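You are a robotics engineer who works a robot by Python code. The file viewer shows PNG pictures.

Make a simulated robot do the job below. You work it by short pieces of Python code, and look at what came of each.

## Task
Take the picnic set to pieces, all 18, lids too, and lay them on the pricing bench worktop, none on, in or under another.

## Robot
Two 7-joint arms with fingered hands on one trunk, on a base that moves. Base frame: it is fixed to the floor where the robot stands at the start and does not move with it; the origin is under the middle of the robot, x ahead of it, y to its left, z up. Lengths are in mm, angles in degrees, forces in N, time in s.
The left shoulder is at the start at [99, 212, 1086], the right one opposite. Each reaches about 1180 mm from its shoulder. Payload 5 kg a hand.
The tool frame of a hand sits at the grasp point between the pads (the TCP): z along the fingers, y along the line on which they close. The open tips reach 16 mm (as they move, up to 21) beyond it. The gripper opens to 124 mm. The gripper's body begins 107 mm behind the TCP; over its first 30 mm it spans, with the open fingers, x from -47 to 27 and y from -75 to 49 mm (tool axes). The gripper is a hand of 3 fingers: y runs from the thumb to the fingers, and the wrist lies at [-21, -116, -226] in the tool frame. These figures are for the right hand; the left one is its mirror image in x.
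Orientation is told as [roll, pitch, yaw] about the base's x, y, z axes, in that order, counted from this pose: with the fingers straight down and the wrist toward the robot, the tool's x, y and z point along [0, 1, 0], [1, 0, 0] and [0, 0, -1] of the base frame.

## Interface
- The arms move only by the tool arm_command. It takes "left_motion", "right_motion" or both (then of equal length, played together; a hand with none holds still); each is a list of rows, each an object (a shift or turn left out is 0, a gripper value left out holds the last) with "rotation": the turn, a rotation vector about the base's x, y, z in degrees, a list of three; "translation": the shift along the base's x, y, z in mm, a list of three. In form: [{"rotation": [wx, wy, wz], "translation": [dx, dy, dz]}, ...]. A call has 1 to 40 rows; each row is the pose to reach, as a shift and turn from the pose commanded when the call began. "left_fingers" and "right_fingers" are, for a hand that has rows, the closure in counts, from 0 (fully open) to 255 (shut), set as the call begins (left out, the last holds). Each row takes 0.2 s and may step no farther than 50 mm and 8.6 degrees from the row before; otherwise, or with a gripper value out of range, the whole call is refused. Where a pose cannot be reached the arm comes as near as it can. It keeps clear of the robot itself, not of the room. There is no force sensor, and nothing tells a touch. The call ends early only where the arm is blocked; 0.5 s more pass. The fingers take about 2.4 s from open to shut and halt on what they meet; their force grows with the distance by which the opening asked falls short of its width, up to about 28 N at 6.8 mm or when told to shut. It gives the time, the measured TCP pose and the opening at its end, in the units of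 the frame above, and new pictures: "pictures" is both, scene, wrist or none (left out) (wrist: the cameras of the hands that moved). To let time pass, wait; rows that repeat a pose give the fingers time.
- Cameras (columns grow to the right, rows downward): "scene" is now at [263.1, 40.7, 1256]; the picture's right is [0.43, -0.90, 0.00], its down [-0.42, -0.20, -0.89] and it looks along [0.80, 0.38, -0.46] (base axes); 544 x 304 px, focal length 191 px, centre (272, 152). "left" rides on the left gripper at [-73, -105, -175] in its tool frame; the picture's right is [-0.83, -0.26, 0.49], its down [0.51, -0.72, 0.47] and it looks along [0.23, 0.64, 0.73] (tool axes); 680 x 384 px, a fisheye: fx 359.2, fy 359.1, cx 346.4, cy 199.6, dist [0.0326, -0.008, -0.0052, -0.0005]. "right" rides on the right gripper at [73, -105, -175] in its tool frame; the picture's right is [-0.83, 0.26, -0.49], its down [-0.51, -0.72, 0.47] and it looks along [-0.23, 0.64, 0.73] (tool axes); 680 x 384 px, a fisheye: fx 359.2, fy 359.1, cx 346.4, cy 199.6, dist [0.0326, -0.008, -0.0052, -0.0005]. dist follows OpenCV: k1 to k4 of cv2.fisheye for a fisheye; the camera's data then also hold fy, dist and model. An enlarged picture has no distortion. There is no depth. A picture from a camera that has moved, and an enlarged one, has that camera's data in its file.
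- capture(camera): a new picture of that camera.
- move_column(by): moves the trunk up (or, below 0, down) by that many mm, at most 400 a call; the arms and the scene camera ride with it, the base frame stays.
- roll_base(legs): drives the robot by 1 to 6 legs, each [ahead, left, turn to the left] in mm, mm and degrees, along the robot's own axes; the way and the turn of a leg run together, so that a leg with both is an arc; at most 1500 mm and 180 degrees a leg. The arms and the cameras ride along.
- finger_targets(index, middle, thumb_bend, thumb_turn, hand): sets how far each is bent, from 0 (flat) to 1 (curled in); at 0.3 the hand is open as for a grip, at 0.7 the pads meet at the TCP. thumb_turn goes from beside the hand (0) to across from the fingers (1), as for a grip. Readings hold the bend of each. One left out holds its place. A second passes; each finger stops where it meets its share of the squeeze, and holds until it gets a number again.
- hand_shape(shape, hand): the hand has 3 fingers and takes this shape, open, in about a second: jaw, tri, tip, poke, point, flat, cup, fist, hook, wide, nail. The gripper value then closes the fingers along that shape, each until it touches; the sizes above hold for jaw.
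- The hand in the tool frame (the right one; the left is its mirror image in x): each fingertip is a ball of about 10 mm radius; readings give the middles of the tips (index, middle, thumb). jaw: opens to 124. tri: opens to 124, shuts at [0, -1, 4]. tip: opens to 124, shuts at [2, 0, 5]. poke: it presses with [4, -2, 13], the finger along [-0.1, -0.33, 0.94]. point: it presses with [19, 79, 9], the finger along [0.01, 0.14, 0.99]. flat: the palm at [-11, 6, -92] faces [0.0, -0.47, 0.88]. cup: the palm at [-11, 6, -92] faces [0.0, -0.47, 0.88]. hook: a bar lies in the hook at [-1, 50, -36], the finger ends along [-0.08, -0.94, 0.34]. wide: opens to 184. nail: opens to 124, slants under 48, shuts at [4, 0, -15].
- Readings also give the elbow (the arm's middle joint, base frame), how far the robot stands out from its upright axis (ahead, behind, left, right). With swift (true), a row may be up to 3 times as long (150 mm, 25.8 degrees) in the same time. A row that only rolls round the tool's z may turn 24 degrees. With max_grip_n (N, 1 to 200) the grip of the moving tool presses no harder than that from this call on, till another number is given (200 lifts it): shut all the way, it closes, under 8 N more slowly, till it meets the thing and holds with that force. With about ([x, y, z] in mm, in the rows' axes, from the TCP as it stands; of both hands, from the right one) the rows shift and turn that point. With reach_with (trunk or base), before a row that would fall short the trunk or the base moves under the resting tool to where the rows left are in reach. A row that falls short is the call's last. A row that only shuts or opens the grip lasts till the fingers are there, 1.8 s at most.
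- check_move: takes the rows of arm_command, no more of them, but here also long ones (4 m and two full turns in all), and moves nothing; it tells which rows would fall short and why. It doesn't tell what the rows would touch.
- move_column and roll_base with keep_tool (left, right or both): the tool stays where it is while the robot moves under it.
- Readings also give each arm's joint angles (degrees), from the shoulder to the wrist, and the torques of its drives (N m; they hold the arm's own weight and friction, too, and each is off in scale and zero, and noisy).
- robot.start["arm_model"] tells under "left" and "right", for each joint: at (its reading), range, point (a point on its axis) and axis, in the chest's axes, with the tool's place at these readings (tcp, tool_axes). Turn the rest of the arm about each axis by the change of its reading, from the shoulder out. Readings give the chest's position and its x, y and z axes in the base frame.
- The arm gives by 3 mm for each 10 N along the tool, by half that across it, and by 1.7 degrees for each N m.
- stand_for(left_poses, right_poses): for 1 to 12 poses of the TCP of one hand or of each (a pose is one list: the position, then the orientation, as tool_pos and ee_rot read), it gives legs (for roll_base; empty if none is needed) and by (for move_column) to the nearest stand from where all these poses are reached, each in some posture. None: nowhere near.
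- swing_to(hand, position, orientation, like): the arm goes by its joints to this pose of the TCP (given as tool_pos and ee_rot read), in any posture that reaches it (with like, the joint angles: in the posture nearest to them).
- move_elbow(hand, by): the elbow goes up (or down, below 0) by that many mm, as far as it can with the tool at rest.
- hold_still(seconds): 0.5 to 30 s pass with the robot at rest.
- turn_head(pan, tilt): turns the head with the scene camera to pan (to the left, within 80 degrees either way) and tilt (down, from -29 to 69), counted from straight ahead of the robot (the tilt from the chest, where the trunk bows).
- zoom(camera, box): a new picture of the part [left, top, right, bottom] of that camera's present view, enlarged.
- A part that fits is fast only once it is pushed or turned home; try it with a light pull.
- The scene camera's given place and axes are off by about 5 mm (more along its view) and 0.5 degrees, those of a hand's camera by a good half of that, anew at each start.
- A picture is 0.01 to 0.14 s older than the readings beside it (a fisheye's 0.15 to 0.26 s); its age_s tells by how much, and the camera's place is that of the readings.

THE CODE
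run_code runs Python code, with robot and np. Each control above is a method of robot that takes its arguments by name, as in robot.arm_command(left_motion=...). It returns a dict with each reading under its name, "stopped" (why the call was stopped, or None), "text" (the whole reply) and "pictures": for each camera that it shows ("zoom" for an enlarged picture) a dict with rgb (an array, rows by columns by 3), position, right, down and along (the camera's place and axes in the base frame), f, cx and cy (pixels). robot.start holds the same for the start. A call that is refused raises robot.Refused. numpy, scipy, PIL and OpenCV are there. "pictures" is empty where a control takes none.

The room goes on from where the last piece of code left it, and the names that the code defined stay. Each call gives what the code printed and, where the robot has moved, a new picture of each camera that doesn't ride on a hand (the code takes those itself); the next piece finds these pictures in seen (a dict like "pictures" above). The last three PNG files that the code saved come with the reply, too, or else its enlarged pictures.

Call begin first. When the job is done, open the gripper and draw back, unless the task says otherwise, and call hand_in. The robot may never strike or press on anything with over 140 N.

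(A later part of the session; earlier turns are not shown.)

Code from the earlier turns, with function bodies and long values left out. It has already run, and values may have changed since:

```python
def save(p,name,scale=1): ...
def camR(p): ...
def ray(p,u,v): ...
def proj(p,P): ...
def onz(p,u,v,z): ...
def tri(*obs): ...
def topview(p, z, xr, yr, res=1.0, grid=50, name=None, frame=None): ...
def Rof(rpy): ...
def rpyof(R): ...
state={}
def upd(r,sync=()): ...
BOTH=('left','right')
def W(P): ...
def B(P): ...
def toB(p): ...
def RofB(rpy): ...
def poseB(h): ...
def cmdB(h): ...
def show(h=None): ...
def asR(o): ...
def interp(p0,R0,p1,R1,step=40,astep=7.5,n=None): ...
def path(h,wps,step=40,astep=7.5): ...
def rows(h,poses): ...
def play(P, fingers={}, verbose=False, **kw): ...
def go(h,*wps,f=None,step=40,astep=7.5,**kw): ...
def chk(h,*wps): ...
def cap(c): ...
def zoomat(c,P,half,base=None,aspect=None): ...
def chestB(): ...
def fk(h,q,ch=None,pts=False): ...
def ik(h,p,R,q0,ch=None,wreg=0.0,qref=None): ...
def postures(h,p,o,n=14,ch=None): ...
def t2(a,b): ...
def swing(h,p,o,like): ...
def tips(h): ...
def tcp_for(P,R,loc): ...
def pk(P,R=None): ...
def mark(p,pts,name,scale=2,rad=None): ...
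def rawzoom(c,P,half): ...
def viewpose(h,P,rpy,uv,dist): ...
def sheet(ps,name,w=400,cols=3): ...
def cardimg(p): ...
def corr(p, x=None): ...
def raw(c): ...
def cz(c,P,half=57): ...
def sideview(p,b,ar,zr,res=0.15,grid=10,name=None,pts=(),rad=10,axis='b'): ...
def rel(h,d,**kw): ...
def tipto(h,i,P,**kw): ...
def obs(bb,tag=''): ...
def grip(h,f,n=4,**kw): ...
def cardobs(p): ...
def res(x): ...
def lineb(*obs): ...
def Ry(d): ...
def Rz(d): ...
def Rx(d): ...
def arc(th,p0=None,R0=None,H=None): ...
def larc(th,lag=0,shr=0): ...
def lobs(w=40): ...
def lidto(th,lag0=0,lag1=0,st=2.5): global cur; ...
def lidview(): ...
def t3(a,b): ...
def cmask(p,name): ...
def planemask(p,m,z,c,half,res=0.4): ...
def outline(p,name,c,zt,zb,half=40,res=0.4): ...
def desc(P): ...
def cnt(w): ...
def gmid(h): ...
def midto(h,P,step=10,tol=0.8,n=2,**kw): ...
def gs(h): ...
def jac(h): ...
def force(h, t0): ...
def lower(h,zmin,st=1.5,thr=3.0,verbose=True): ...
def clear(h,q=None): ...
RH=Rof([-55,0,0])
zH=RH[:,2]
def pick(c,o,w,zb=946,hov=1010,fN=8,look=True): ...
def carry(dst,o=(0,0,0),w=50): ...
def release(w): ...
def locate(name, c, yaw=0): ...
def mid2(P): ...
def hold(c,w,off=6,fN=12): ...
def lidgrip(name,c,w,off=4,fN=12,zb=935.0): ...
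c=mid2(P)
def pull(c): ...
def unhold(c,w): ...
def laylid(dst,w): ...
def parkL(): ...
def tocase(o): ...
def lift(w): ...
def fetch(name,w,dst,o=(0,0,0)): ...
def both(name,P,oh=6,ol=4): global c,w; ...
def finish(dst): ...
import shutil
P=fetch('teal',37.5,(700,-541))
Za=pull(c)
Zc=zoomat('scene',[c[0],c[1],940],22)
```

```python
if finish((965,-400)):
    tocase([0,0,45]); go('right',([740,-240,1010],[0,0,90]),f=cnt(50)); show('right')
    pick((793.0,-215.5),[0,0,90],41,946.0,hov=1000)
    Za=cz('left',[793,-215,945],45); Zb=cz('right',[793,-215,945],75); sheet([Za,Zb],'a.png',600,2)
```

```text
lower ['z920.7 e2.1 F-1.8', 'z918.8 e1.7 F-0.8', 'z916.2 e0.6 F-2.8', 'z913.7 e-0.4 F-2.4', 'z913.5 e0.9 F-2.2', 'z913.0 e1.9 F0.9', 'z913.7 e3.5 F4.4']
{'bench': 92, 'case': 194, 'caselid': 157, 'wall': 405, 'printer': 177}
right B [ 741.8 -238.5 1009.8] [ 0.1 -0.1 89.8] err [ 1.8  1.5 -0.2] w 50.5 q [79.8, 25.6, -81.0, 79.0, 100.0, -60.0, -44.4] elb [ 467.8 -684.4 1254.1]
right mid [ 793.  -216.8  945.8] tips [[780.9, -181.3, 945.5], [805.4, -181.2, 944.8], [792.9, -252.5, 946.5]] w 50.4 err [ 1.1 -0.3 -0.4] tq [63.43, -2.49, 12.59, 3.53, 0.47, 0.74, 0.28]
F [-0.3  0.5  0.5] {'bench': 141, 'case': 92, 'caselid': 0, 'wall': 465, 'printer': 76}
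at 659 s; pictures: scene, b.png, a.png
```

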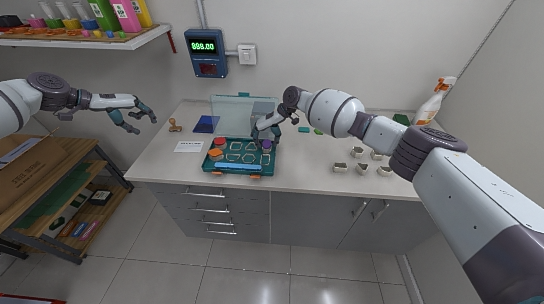

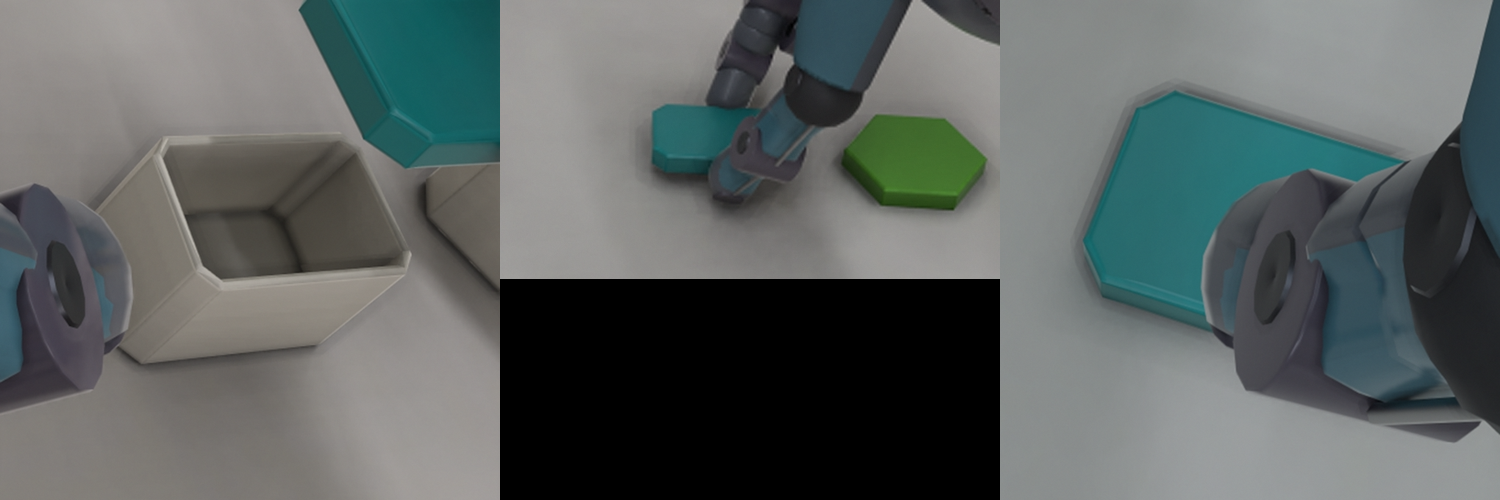

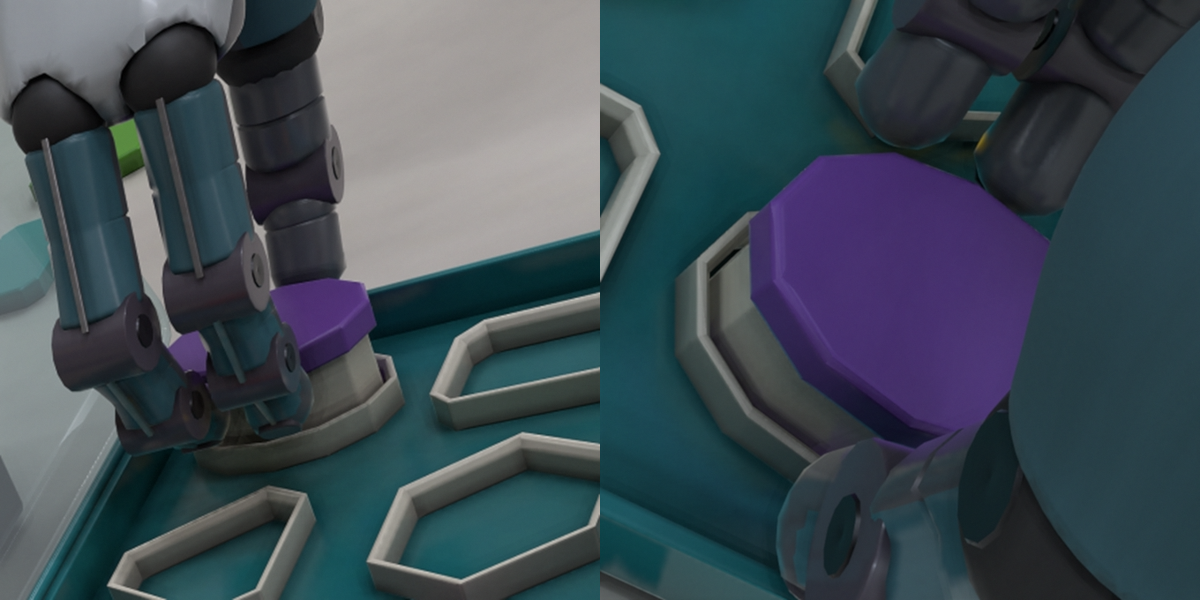

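```python
P=fetch('purple',41,(800,-541))
if P is not None:
    shutil.copy('a.png','b.png')
    if abs(np.ptp(P[:,0])-41)<4: both('purple',P,6.5,3.5)
```

```text
width 36.9 36.8 F [ 0.7 -0.5  0.1]
lower ['z938.6 e-2.1 F-1.5', 'z937.3 e-1.9 F-0.9', 'z936.1 e-1.6 F-2.2', 'z936.3 e0.1 F-0.9', 'z933.4 e-1.3 F-1.5', 'z932.4 e-0.8 F0.1', 'z932.0 e0.3 F0.9', 'z931.6 e1.5 F2.5', 'z931.2 e2.6 F5.2']
right mid [ 799.8 -540.   931.2] tips [[827.7, -527.2, 930.6], [828.0, -553.4, 930.9], [771.7, -539.7, 931.7]] w 35.6 err [2.8 1.2 1.4] tq [46.57, 7.08, 12.26, 1.92, -0.91, 0.61, 0.37]
{'bench': 126, 'case': 257, 'caselid': 240, 'wall': 240, 'printer': 280}
purple a 782.0..822.8 b -573.4..-512.6  mid (802.4,-543.0) size 40.8 x 60.8 cen (802.4,-542.9)
{'bench': 124, 'case': 92, 'caselid': 52, 'wall': 770, 'printer': 112}
F [-1.3  2.3  1.1] {'bench': 47, 'case': 44, 'caselid': 117, 'wall': 682, 'printer': 166}
left mid [ 801.6 -537.4  914.6] tips [[826.8, -538.4, 915.0], [798.0, -471.0, 945.1], [776.3, -536.5, 914.2]] w 32.9 err [ 1.4 -0.6 -0.1] tq [40.72, -0.49, 16.32, 5.74, -0.71, 1.13, -0.23]
purple a 783.2..825.2 b -573.4..-512.6  mid (804.2,-543.0) size 42.0 x 60.8 cen (804.3,-542.9)
right mid [ 804.3 -546.   936.4] tips [[840.8, -546.0, 936.0], [800.3, -583.3, 985.9], [767.8, -546.1, 936.7]] w 53.3 err [ 1.7  0.7 -0. ] tq [48.62, 13.93, 14.79, 3.18, -0.56, 1.42, 0.32]
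right mid [ 802.3 -546.4  936.3] tips [[831.4, -545.9, 935.6], [799.1, -587.3, 991.8], [773.2, -546.9, 936.9]] w 38.4 err [ 1.4  0.5 -0.1] tq [49.62, 13.36, 15.13, 2.76, -0.53, 1.61, 0.39]
at 704 s; pictures: scene, b.png, a.png
```

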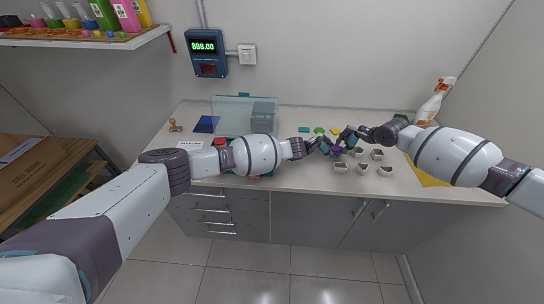

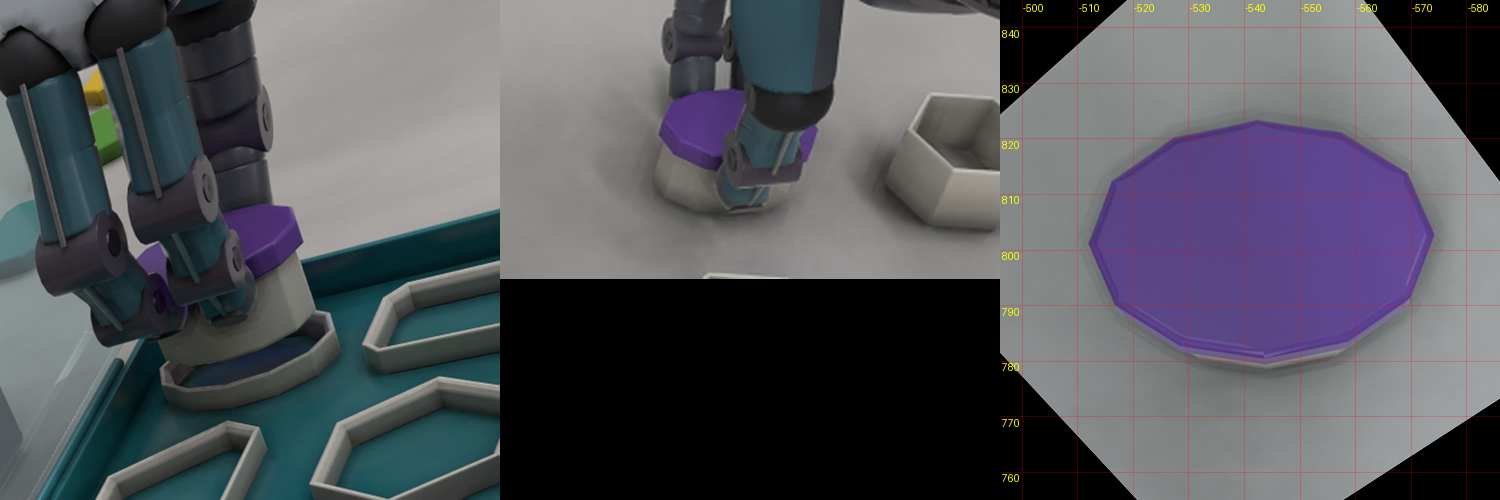

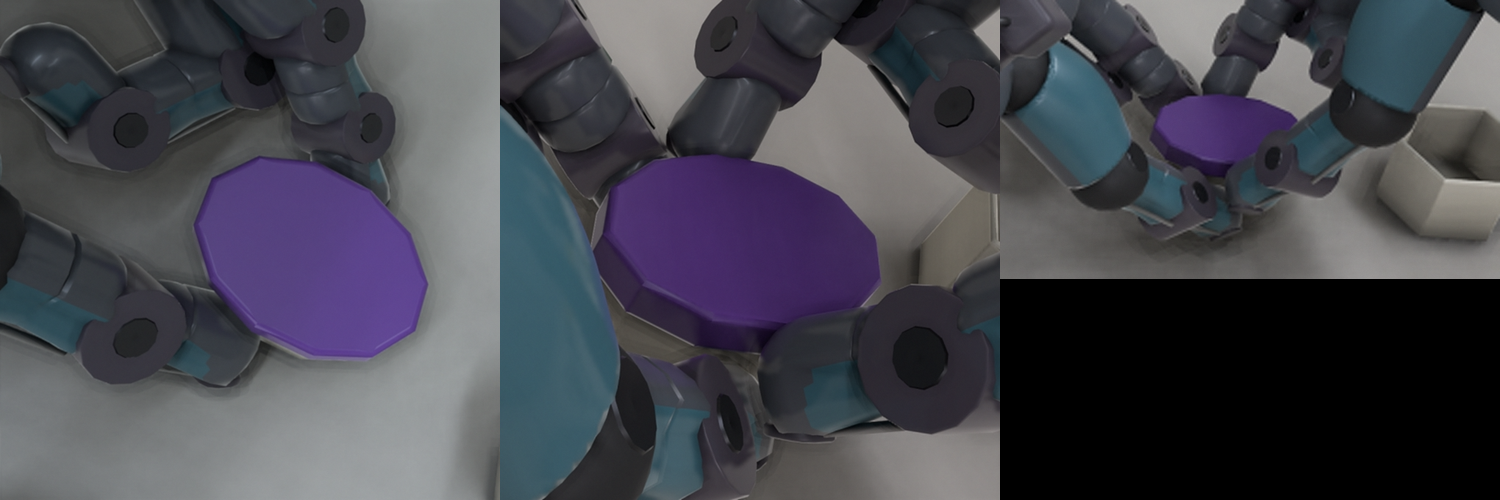

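```python
Za=pull(c); Zc=zoomat('scene',[c[0],c[1],940],22); sheet([Za,Zc],'a.png',500,2)
```

```text
['R936.0 w36 F-1.0 L2.0', 'R939.4 w36 F-4.3 L2.2', 'R943.6 w37 F0.5 L-0.5', 'R946.8 w37 F1.4 L-0.1', 'R949.5 w37 F0.5 L-0.3', 'R953.5 w37 F1.0 L-0.3']
at 711 s; pictures: scene, a.png
```

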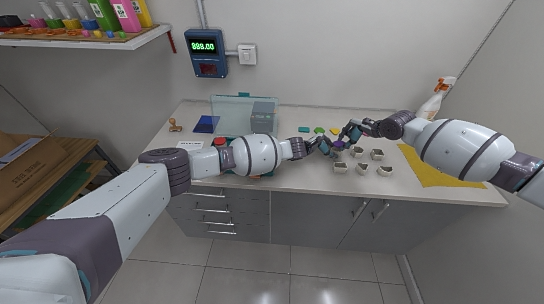

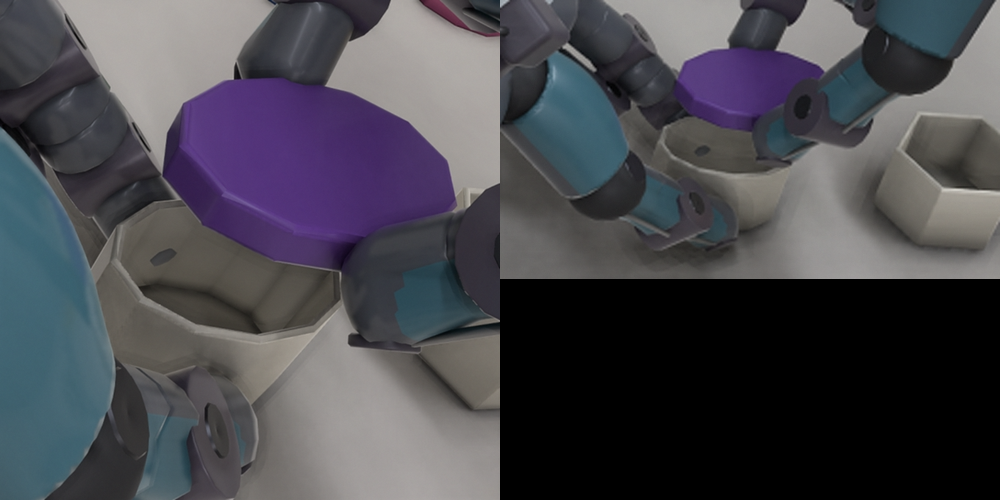

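```python
def parkL():
    p,R=cmdB('left'); wp=[]
    if p[1]<-150: wp+=[([min(p[0],700),min(p[1]+80,-250),1090],[-35,0,-5])]
    wp+=[([680,-50,1120],[-10,-5,-25]),([680,310,1090],[0,-15,-45])]
    return go('left',*wp,step=45)
def tocase(o):
    p,_=cmdB('right')
    ok=go('right',([p[0],min(p[1],-420),1030],None),([min(p[0],800),min(p[1],-420),1050],[10,0,0]),([730,-330,1040],o),step=45)
    upd(robot.hand_shape(shape='tri',hand='right')); return ok
if finish((965,-318)):
    tocase([0,0,45]); go('right',([730,-120,1020],[0,0,85]),([745,5,1010],[0,0,85]),f=cnt(61)); show('right')
    pick((793.3,5.7),[0,0,85],52,946.0,hov=1000)
    Za=cz('left',[793,5,945],55); Zb=cz('right',[793,5,945],75); sheet([Za,Zb],'a.png',600,2)
```

```text
lower ['z919.6 e-1.2 F0.2', 'z917.9 e-1.4 F0.1', 'z916.8 e-1.0 F-0.9', 'z915.1 e-1.2 F-1.9', 'z912.9 e-1.9 F-0.5', 'z912.5 e-0.8 F2.5', 'z913.3 e1.5 F7.0']
{'bench': 94, 'case': 128, 'caselid': 71, 'wall': 450, 'printer': 92}
right B [ 746.3    6.1 1006.8] [ 0.1  0.4 84.7] err [ 1.3  1.1 -3.2] w 60.1 q [82.9, -0.2, -85.5, 59.3, 94.3, -54.3, -31.8] elb [ 502.7 -471.9 1267.8]
right mid [794.5   3.6 945.4] tips [[785.7, 43.8, 944.7], [809.9, 43.0, 944.9], [791.2, -36.3, 945.9]] w 60.1 err [ 2.4 -0.8 -2.4] tq [63.81, -11.41, 10.11, 3.16, 0.47, 0.68, 0.4]
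F [ 0.9 -0.3  0.4] {'bench': 140, 'case': 91, 'caselid': -2, 'wall': 574, 'printer': 92}
at 749 s; pictures: scene, b.png, a.png
```

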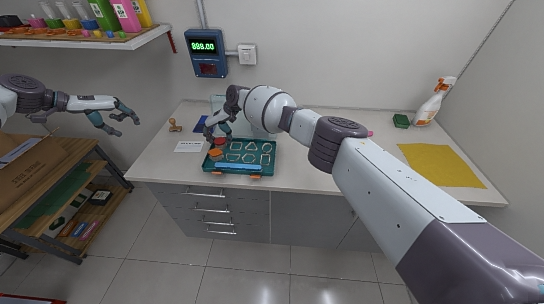

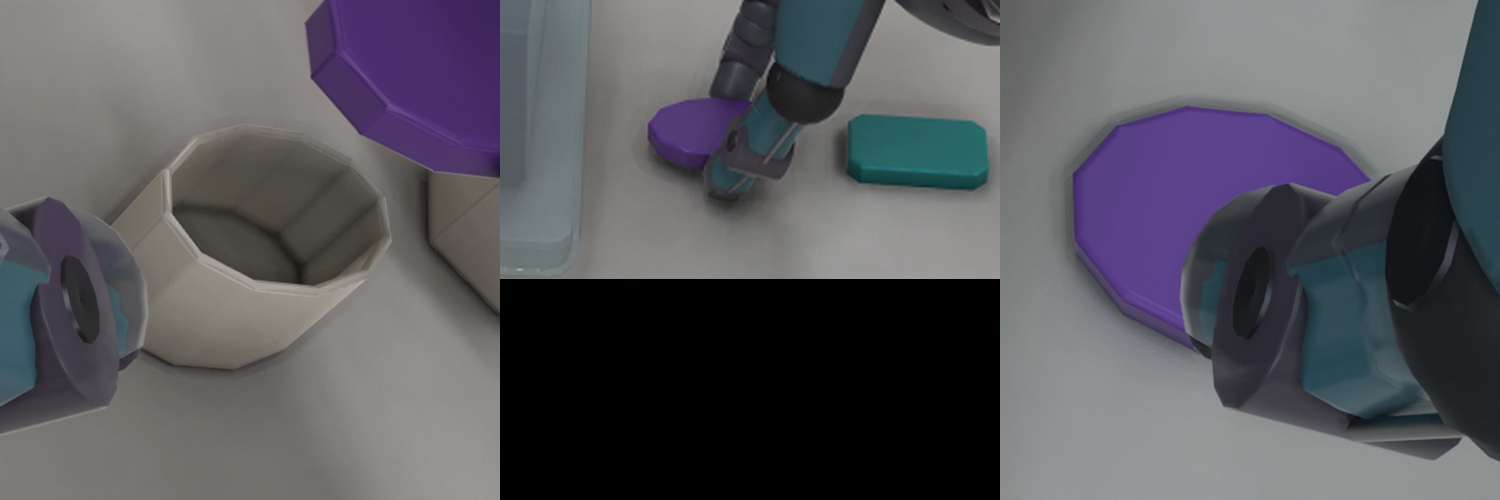

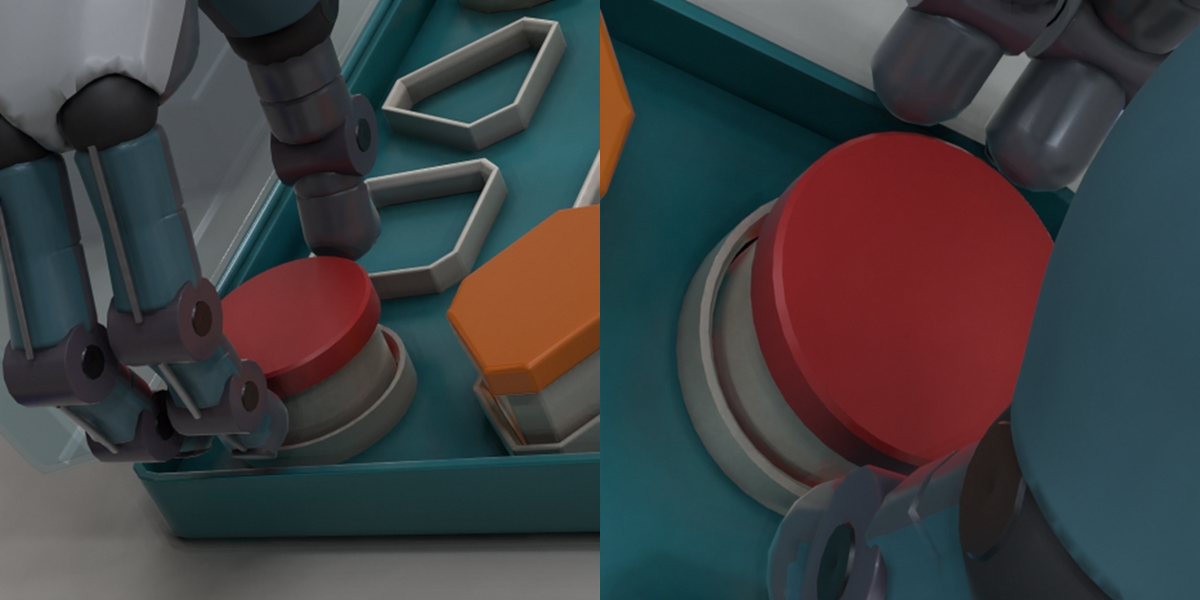

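```python
def hold(c,w,off=6,fN=12,back=75):
    H=np.array([c[0],c[1]+off,913.0]); p,_=cmdB('left')
    wp=[]
    if p[1]>-50: wp+=[([680,-50,1120],[-10,-5,-25])]
    if p[1]>-300: wp+=[([690,-300,1090],[-35,0,-5]),([min(H[0],740),H[1]+back*0.82,1000],RH)]
    wp+=[(H-zH*back+[0,0,15],RH)]
    if not go('left',*wp,f=cnt(w+12),step=45): return False
    cl=clear('left'); print(cl)
    if min(cl.values())<15: print('LOW CLEARANCE'); return False
    midto('left',H-zH*35+[0,0,5],step=15); cl=clear('left')
    if min(cl.values())<15: print('LOW CLEARANCE',cl); return False
    midto('left',H+[0,0,4],step=6); t0=np.array(state['left_joint torques'])
    midto('left',H+[0,0,0.5],step=2,n=1); print('F',force('left',t0),clear('left'))
    grip('left',255,3,max_grip_n=fN); gs('left')
    return True
def unhold(c,w):
    grip('left',cnt(w+12),4)
    rel('left',-zH*25+[0,0,3],step=6); rel('left',-zH*45+[0,0,20],step=20); rel('left',[-30,0,20],step=20)
    return cz('left',[c[0],c[1],920],55)
rel('right',[0,1,0],step=2)
P=fetch('red',52,(790,-452))
if P is not None:
    shutil.copy('a.png','b.png')
    if abs(np.ptp(P[:,0])-52)<4: both('red',P,5,3.5)
```

```text
width 45.7 45.5 F [-0.1  0.4 -1. ]
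lower ['z942.0 e1.7 F0.4', 'z940.7 e1.9 F-0.3', 'z938.5 e1.2 F-0.5', 'z937.1 e1.3 F0.1', 'z936.2 e1.9 F1.0', 'z934.7 e1.9 F0.8', 'z932.9 e1.6 F-0.3', 'z933.6 e3.8 F3.9']
right mid [ 789.4 -450.4  933.6] tips [[822.0, -438.7, 931.4], [822.6, -462.6, 932.7], [756.5, -450.1, 935.2]] w 45.7 err [1.8 1.6 0.1] tq [50.23, 4.03, 13.84, 2.38, -1.28, 0.61, 0.37]
{'bench': 127, 'case': 181, 'caselid': 160, 'wall': 281, 'printer': 207}
red a 765.6..818.0 b -478.0..-425.6  mid (791.8,-451.8) size 52.4 x 52.4 cen (791.8,-451.7)
{'bench': 101, 'case': 53, 'caselid': 34, 'wall': 833, 'printer': 90}
F [ 1.6 -1.  -0.3] {'bench': 45, 'case': 17, 'caselid': 57, 'wall': 775, 'printer': 110}
left mid [ 791.6 -445.7  913.7] tips [[821.2, -447.2, 913.2], [789.2, -379.6, 944.9], [762.0, -444.2, 914.1]] w 40.7 err [ 1.8  0.7 -0.1] tq [39.81, 2.76, 16.72, 4.73, -0.61, 1.05, -0.25]
red a 765.0..817.8 b -478.6..-425.8  mid (791.4,-452.2) size 52.8 x 52.8 cen (791.6,-452.2)
right mid [ 791.9 -452.9  934.1] tips [[833.7, -452.9, 933.7], [789.4, -490.4, 984.0], [750.1, -452.9, 934.5]] w 64.0 err [ 1.4  1.9 -2.1] tq [50.65, 9.67, 15.1, 2.94, -0.73, 1.32, 0.33]
right mid [ 790.1 -452.8  934.8] tips [[824.0, -451.9, 934.6], [788.4, -494.9, 993.3], [756.2, -453.7, 935.0]] w 46.5 err [ 1.5  1.7 -2.1] tq [50.09, 9.21, 13.92, 3.8, -0.61, 1.3, 0.29]
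at 796 s; pictures: scene, b.png, a.png
```

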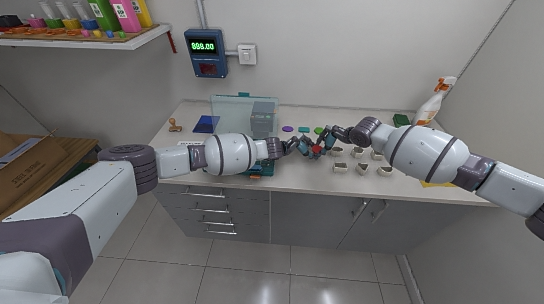

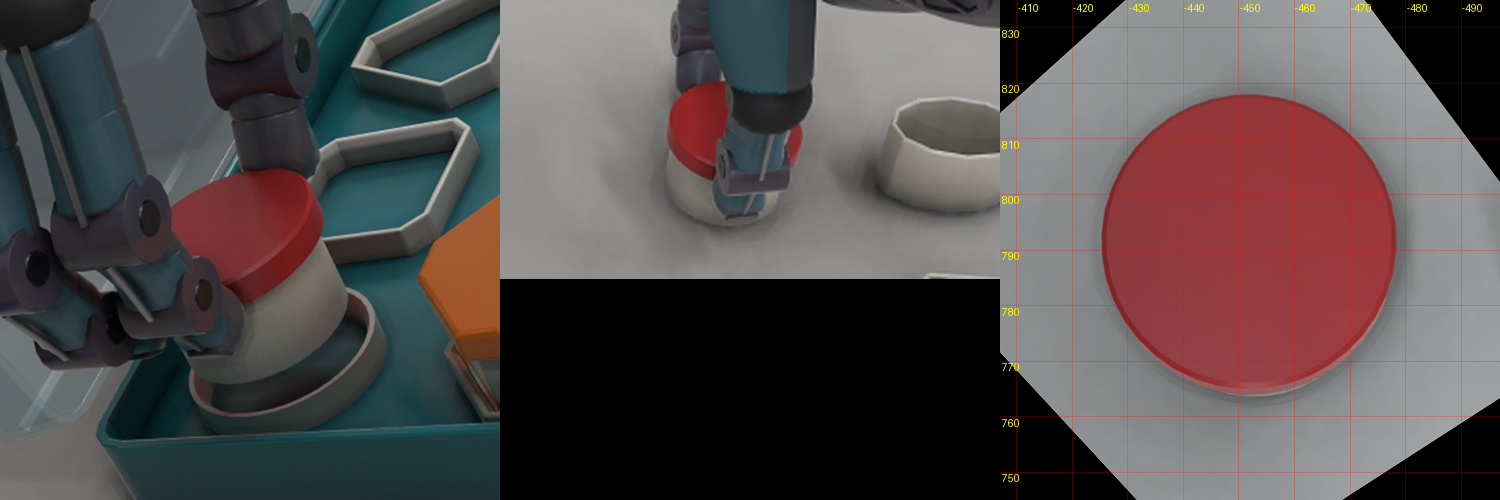

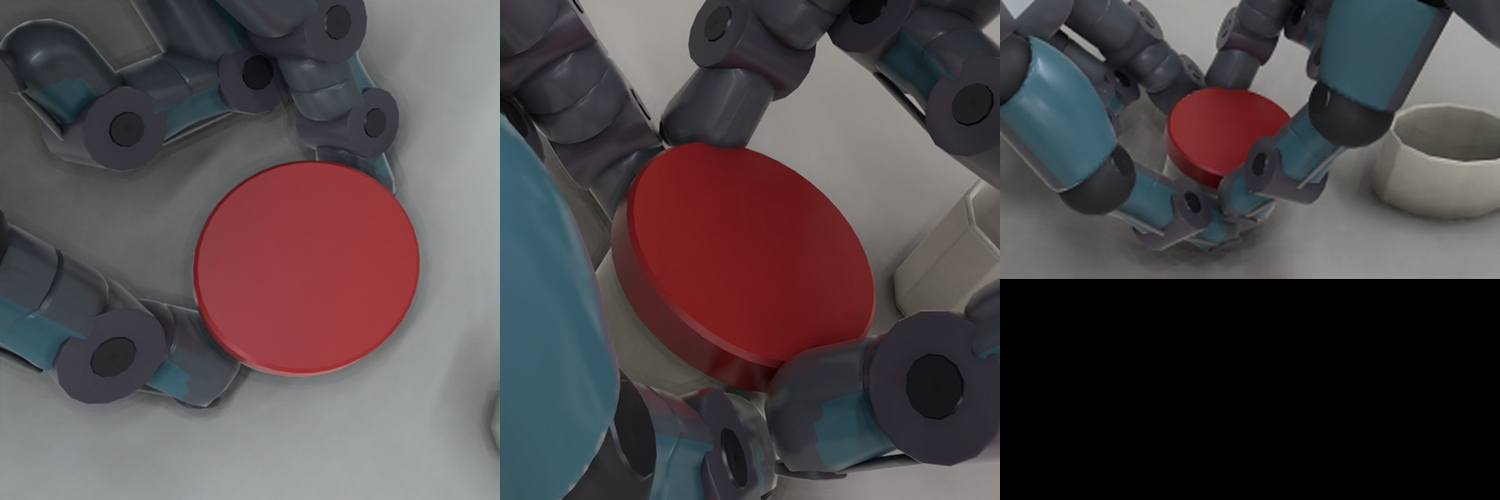

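```python
def pull(c):
    t0=np.array(state['right_joint torques']); l0=gmid('left'); out=[]; ok=True
    for i in range(6):
        rel('right',[0,0,3],step=1.3); F=force('right',t0)[2]
        out.append('R%.1f w%.0f F%.1f L%.1f'%(gmid('right')[2],state['right_width'],F,gmid('left')[2]-l0[2]))
        if F<-11: ok=False; break
    print(out)
    if ok: rel('right',[0,-4,14],step=5)
    return cz('left',[c[0],c[1],940],85)
Za=pull(c); Zc=zoomat('scene',[c[0],c[1],940],22); sheet([Za,Zc],'a.png',500,2)
```

```text
['R935.5 w46 F-3.6 L0.4', 'R939.0 w46 F-5.5 L1.8', 'R945.0 w46 F-0.5 L-0.6', 'R947.7 w46 F-1.0 L-0.3', 'R949.9 w46 F-1.1 L-0.3', 'R954.3 w46 F-1.3 L-0.2']
at 802 s; pictures: scene, a.png
```

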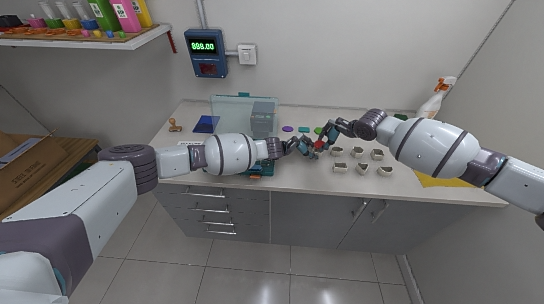

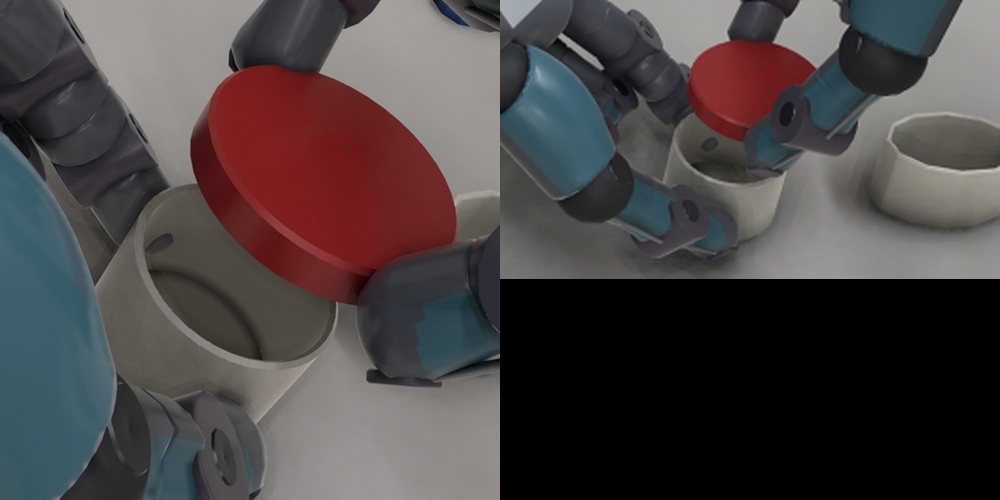

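```python
if finish((865,-358)):
    tocase([0,0,10]); go('right',([718,-100,1020],[0,0,0]),f=cnt(56)); show('right')
    pick((717.8,6.0),[0,0,0],46.5,946.0)
    Za=cz('left',[718,5,945],55); Zb=cz('right',[718,5,945],75); sheet([Za,Zb],'a.png',600,2)
```

```text
lower ['z920.3 e-0.5 F-0.7', 'z919.8 e0.5 F-0.1', 'z918.1 e0.3 F0.0', 'z915.9 e-0.4 F-0.3', 'z913.7 e-1.1 F-0.2', 'z914.4 e1.3 F0.1', 'z914.7 e2.6 F4.4']
{'bench': 93, 'case': 137, 'caselid': 112, 'wall': 337, 'printer': 142}
right B [ 718.3  -97.5 1019.2] [-0.3  0.  -0.1] err [ 0.3  2.5 -0.8] w 53.9 q [81.5, 8.8, -87.9, 90.1, 38.3, -84.8, 82.9] elb [ 502.4 -544.3 1253.7]
right mid [716.5   4.5 946.4] tips [[754.7, 16.1, 945.2], [755.2, -7.0, 945.3], [678.1, 4.4, 947.5]] w 55.1 err [ 0.3  0.8 -0.4] tq [56.75, -11.83, 12.61, 3.6, -1.68, 0.4, 0.34]
F [ 0.7 -0.3  0.7] {'bench': 141, 'case': 92, 'caselid': 108, 'wall': 574, 'printer': 189}
at 836 s; pictures: scene, b.png, a.png
```

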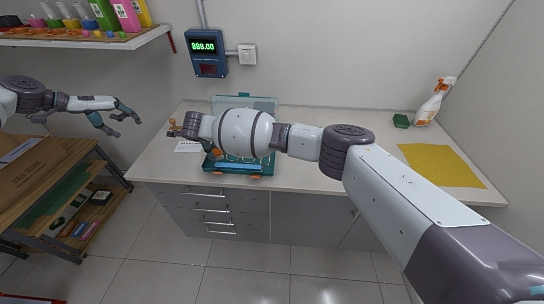

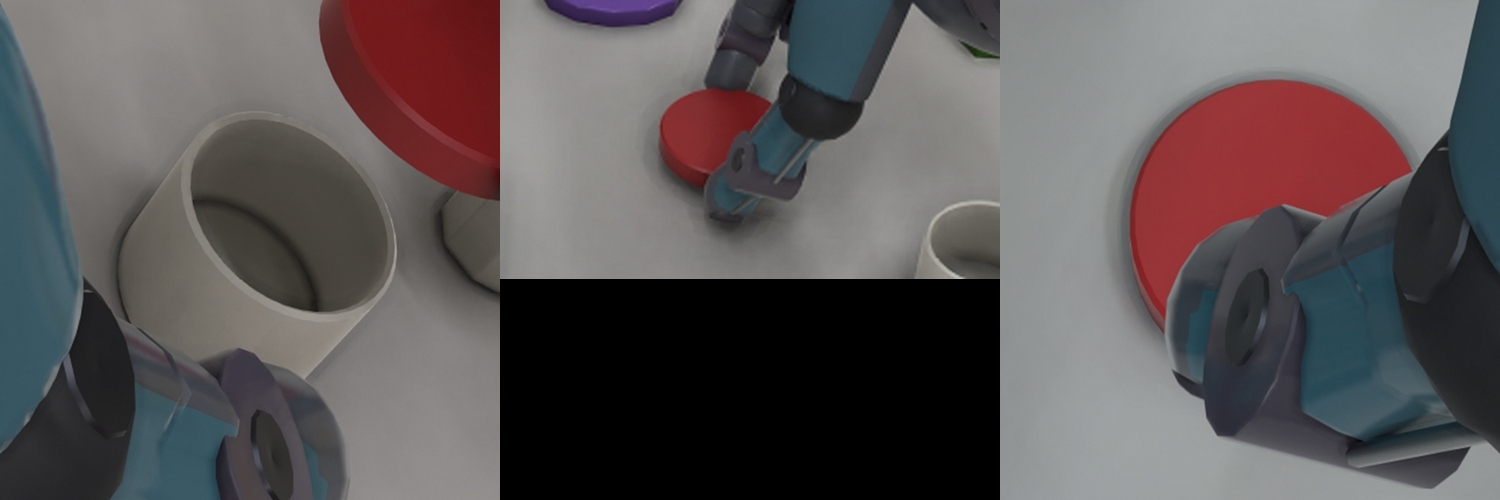

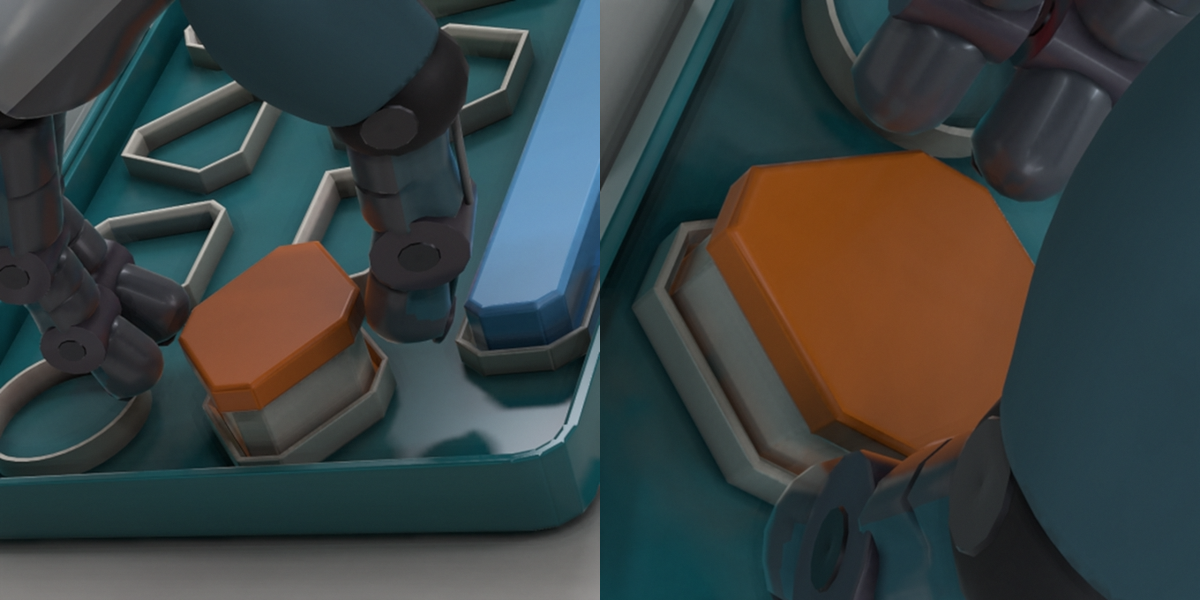

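```python
rel('right',[0,1.2,0],step=2)
P=fetch('orange',44,(682,-446),(0,0,37))
```

```text
width 40.4 40.1 F [0.1 0.3 0.4]
lower ['z940.8 e-1.7 F-1.8', 'z940.6 e-0.4 F-1.7', 'z939.4 e-0.1 F-1.2', 'z937.2 e-0.2 F-0.7', 'z936.6 e-0.0 F0.3', 'z935.6 e0.5 F-1.4', 'z934.1 e0.5 F0.7', 'z932.4 e0.3 F4.0']
right mid [ 683.6 -447.1  932.4] tips [[701.1, -418.4, 931.1], [716.0, -439.3, 931.9], [658.6, -465.3, 933.4]] w 40.3 err [ 3.2  1.3 -0.4] tq [42.54, 5.61, 12.28, 2.41, -0.57, 0.87, 0.31]
{'bench': 127, 'case': 191, 'caselid': 226, 'wall': 216, 'printer': 280}
orange a 661.2..707.6 b -472.4..-417.2  mid (684.4,-444.8) size 46.4 x 55.2 cen (684.3,-444.8)
at 857 s; pictures: scene, a.png
```

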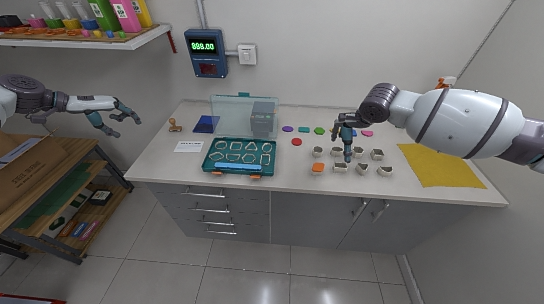

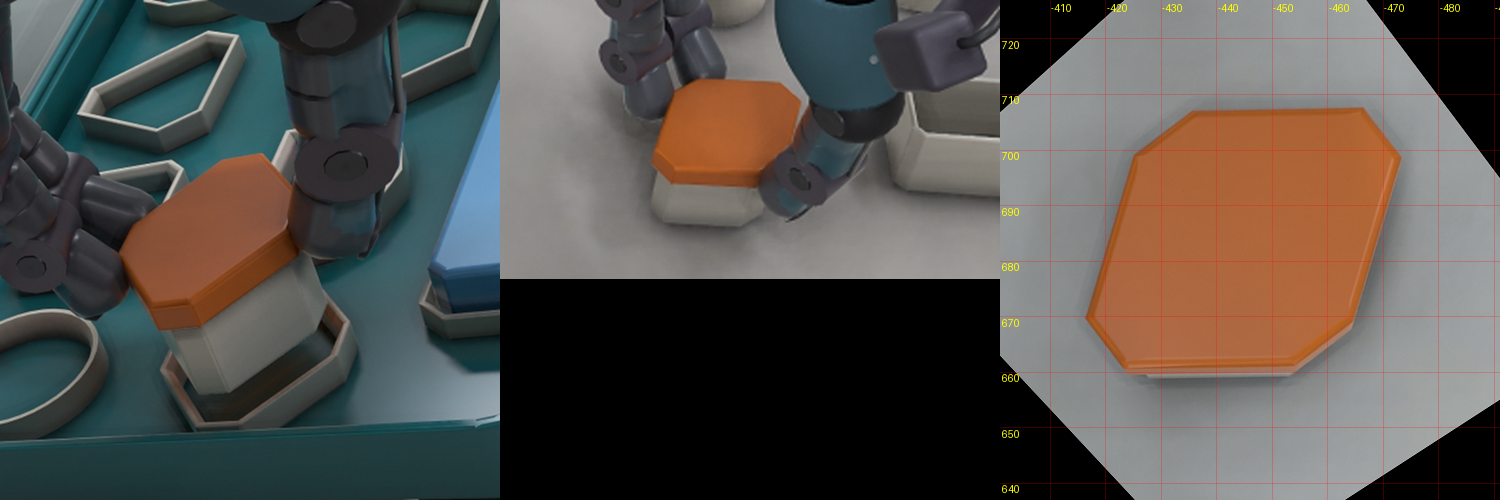

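```python
both('orange',P,5.5,4)
```

```text
{'bench': 103, 'case': 54, 'caselid': 140, 'wall': 837, 'printer': 193}
F [-0.3  0.6  0.4] {'bench': 48, 'case': 18, 'caselid': 150, 'wall': 780, 'printer': 204}
left mid [ 681.  -440.1  915. ] tips [[708.3, -441.5, 915.1], [681.0, -373.4, 945.4], [653.6, -438.7, 914.9]] w 33.9 err [ 0.7  0.3 -0. ] tq [33.94, 4.34, 16.6, 7.13, -0.92, 0.88, -0.26]
orange a 659.2..705.6 b -472.8..-416.8  mid (682.4,-444.8) size 46.4 x 56.0 cen (682.6,-444.6)
right mid [ 683.  -449.4  935.3] tips [[722.2, -449.4, 934.7], [679.6, -486.3, 985.9], [643.8, -449.3, 935.9]] w 58.1 err [ 2.8  2.2 -1.3] tq [42.42, 12.4, 13.87, 3.98, -1.15, 1.24, 0.45]
right mid [ 682.7 -448.9  935.7] tips [[713.5, -447.7, 935.7], [677.7, -489.3, 992.2], [651.9, -450.0, 935.8]] w 41.8 err [ 2.6  1.9 -0.9] tq [42.15, 11.22, 14.04, 3.57, -0.96, 1.45, 0.36]
at 879 s; pictures: scene, a.png
```

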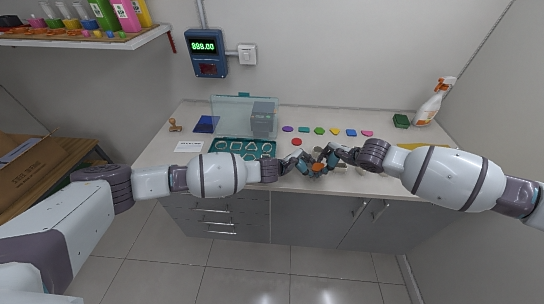

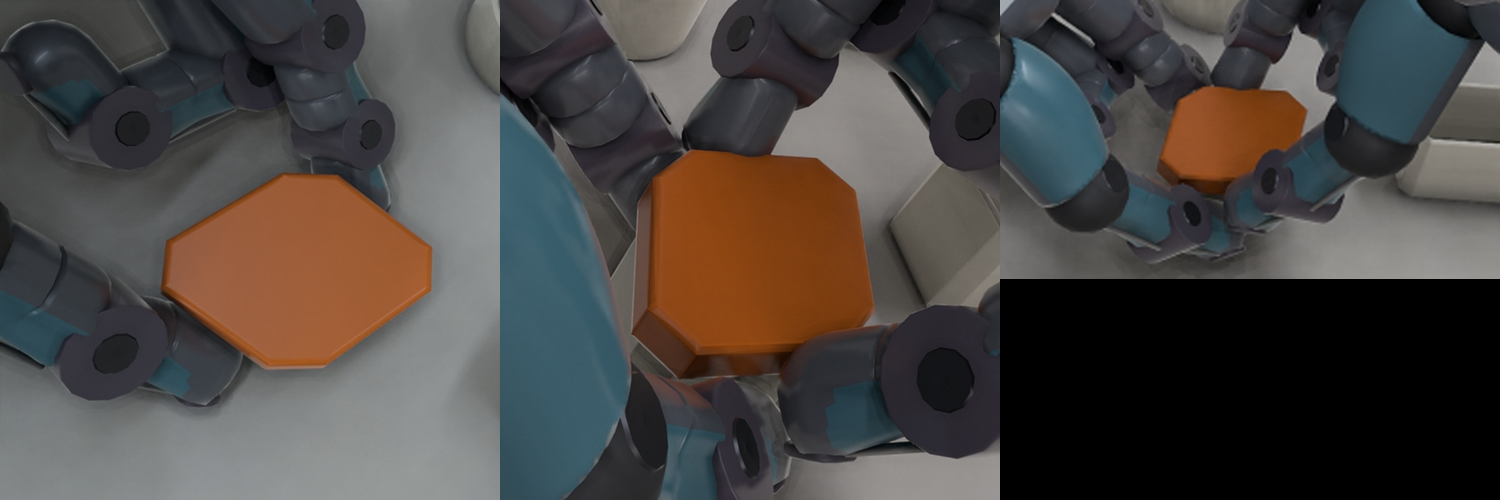

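```python
Za=pull(c); Zc=zoomat('scene',[c[0],c[1],940],22); sheet([Za,Zc],'a.png',500,2)
```

```text
['R935.7 w41 F-2.5 L1.7', 'R938.6 w41 F-4.9 L3.2', 'R944.8 w42 F-1.7 L0.2', 'R948.0 w42 F-1.0 L0.4', 'R949.4 w42 F-1.9 L0.4', 'R954.3 w42 F-0.1 L0.4']
at 886 s; pictures: scene, a.png
```

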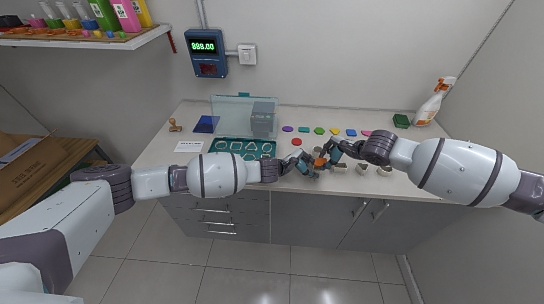

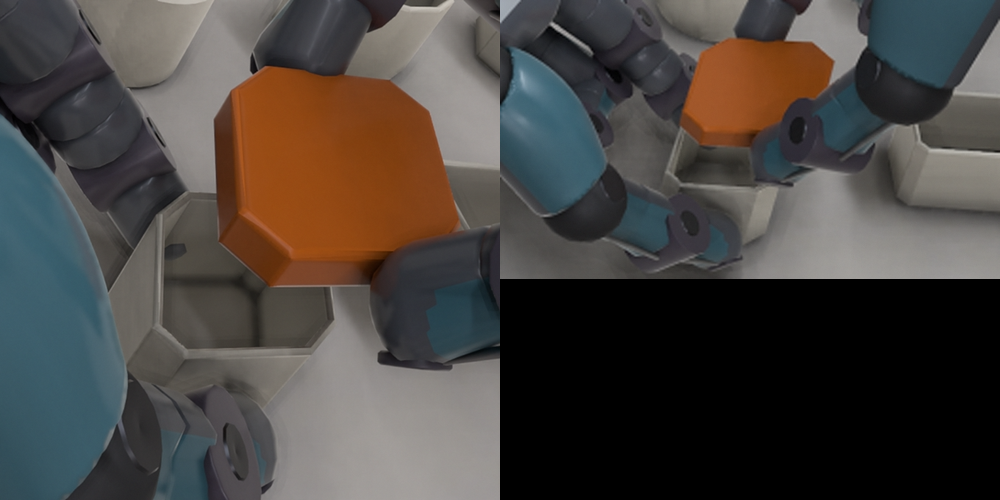

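```python
if finish((750,-345)):
    go('right',([700,-400,1060],[10,0,10]),step=30)
    go('left',([660,-20,1100],[0,-5,-25]),step=45)
    upd(robot.roll_base(legs=[[0,195,0]]),BOTH); upd(robot.hold_still(seconds=0.5),BOTH); print(B([*state['robot x, y, heading'][:2],0]))
    upd(robot.turn_head(pan=0,tilt=50))
    go('right',([690,-310,1010],[0,-25,55]),step=30); go('left',([690,100,1010],[0,-25,-55]),step=30); show()
    Za=cz('right',[663,-195,925],40); Zb=cz('left',[663,-15,925],40); sheet([Za,Zb],'a.png',680,2)
    ZA=cz('right',[663,-105,925],85); ZB=cz('left',[663,-105,925],85); sheet([ZA,ZB],'c.png',680,2)
```

```text
lower ['z920.3 e1.4 F0.1', 'z917.7 e0.3 F-1.7', 'z915.9 e-0.0 F-0.2', 'z914.4 e-0.0 F-0.8', 'z913.0 e0.1 F0.6', 'z913.8 e2.3 F2.6', 'z913.7 e3.7 F4.8']
{'bench': 93, 'case': 124, 'caselid': 144, 'wall': 278, 'printer': 194}
[ 35.8 -99.8   0. ]
left B [ 691.8  102.6 1010.2] [ -0. -25. -55.] err [1.8 2.6 0.2] w 59.4 q [80.1, 65.3, -95.4, 104.8, 125.8, -15.8, -53.5] elb [ 258.2  531.3 1306.8]
right B [ 692.3 -312.1 1009.7] [  0.  -24.8  55.1] err [ 2.3 -2.1 -0.3] w 57.9 q [73.3, 65.9, -86.8, 104.7, 119.1, -18.6, -48.7] elb [ 251.4 -736.6 1289.5]
at 921 s; pictures: scene, b.png, a.png, c.png
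```

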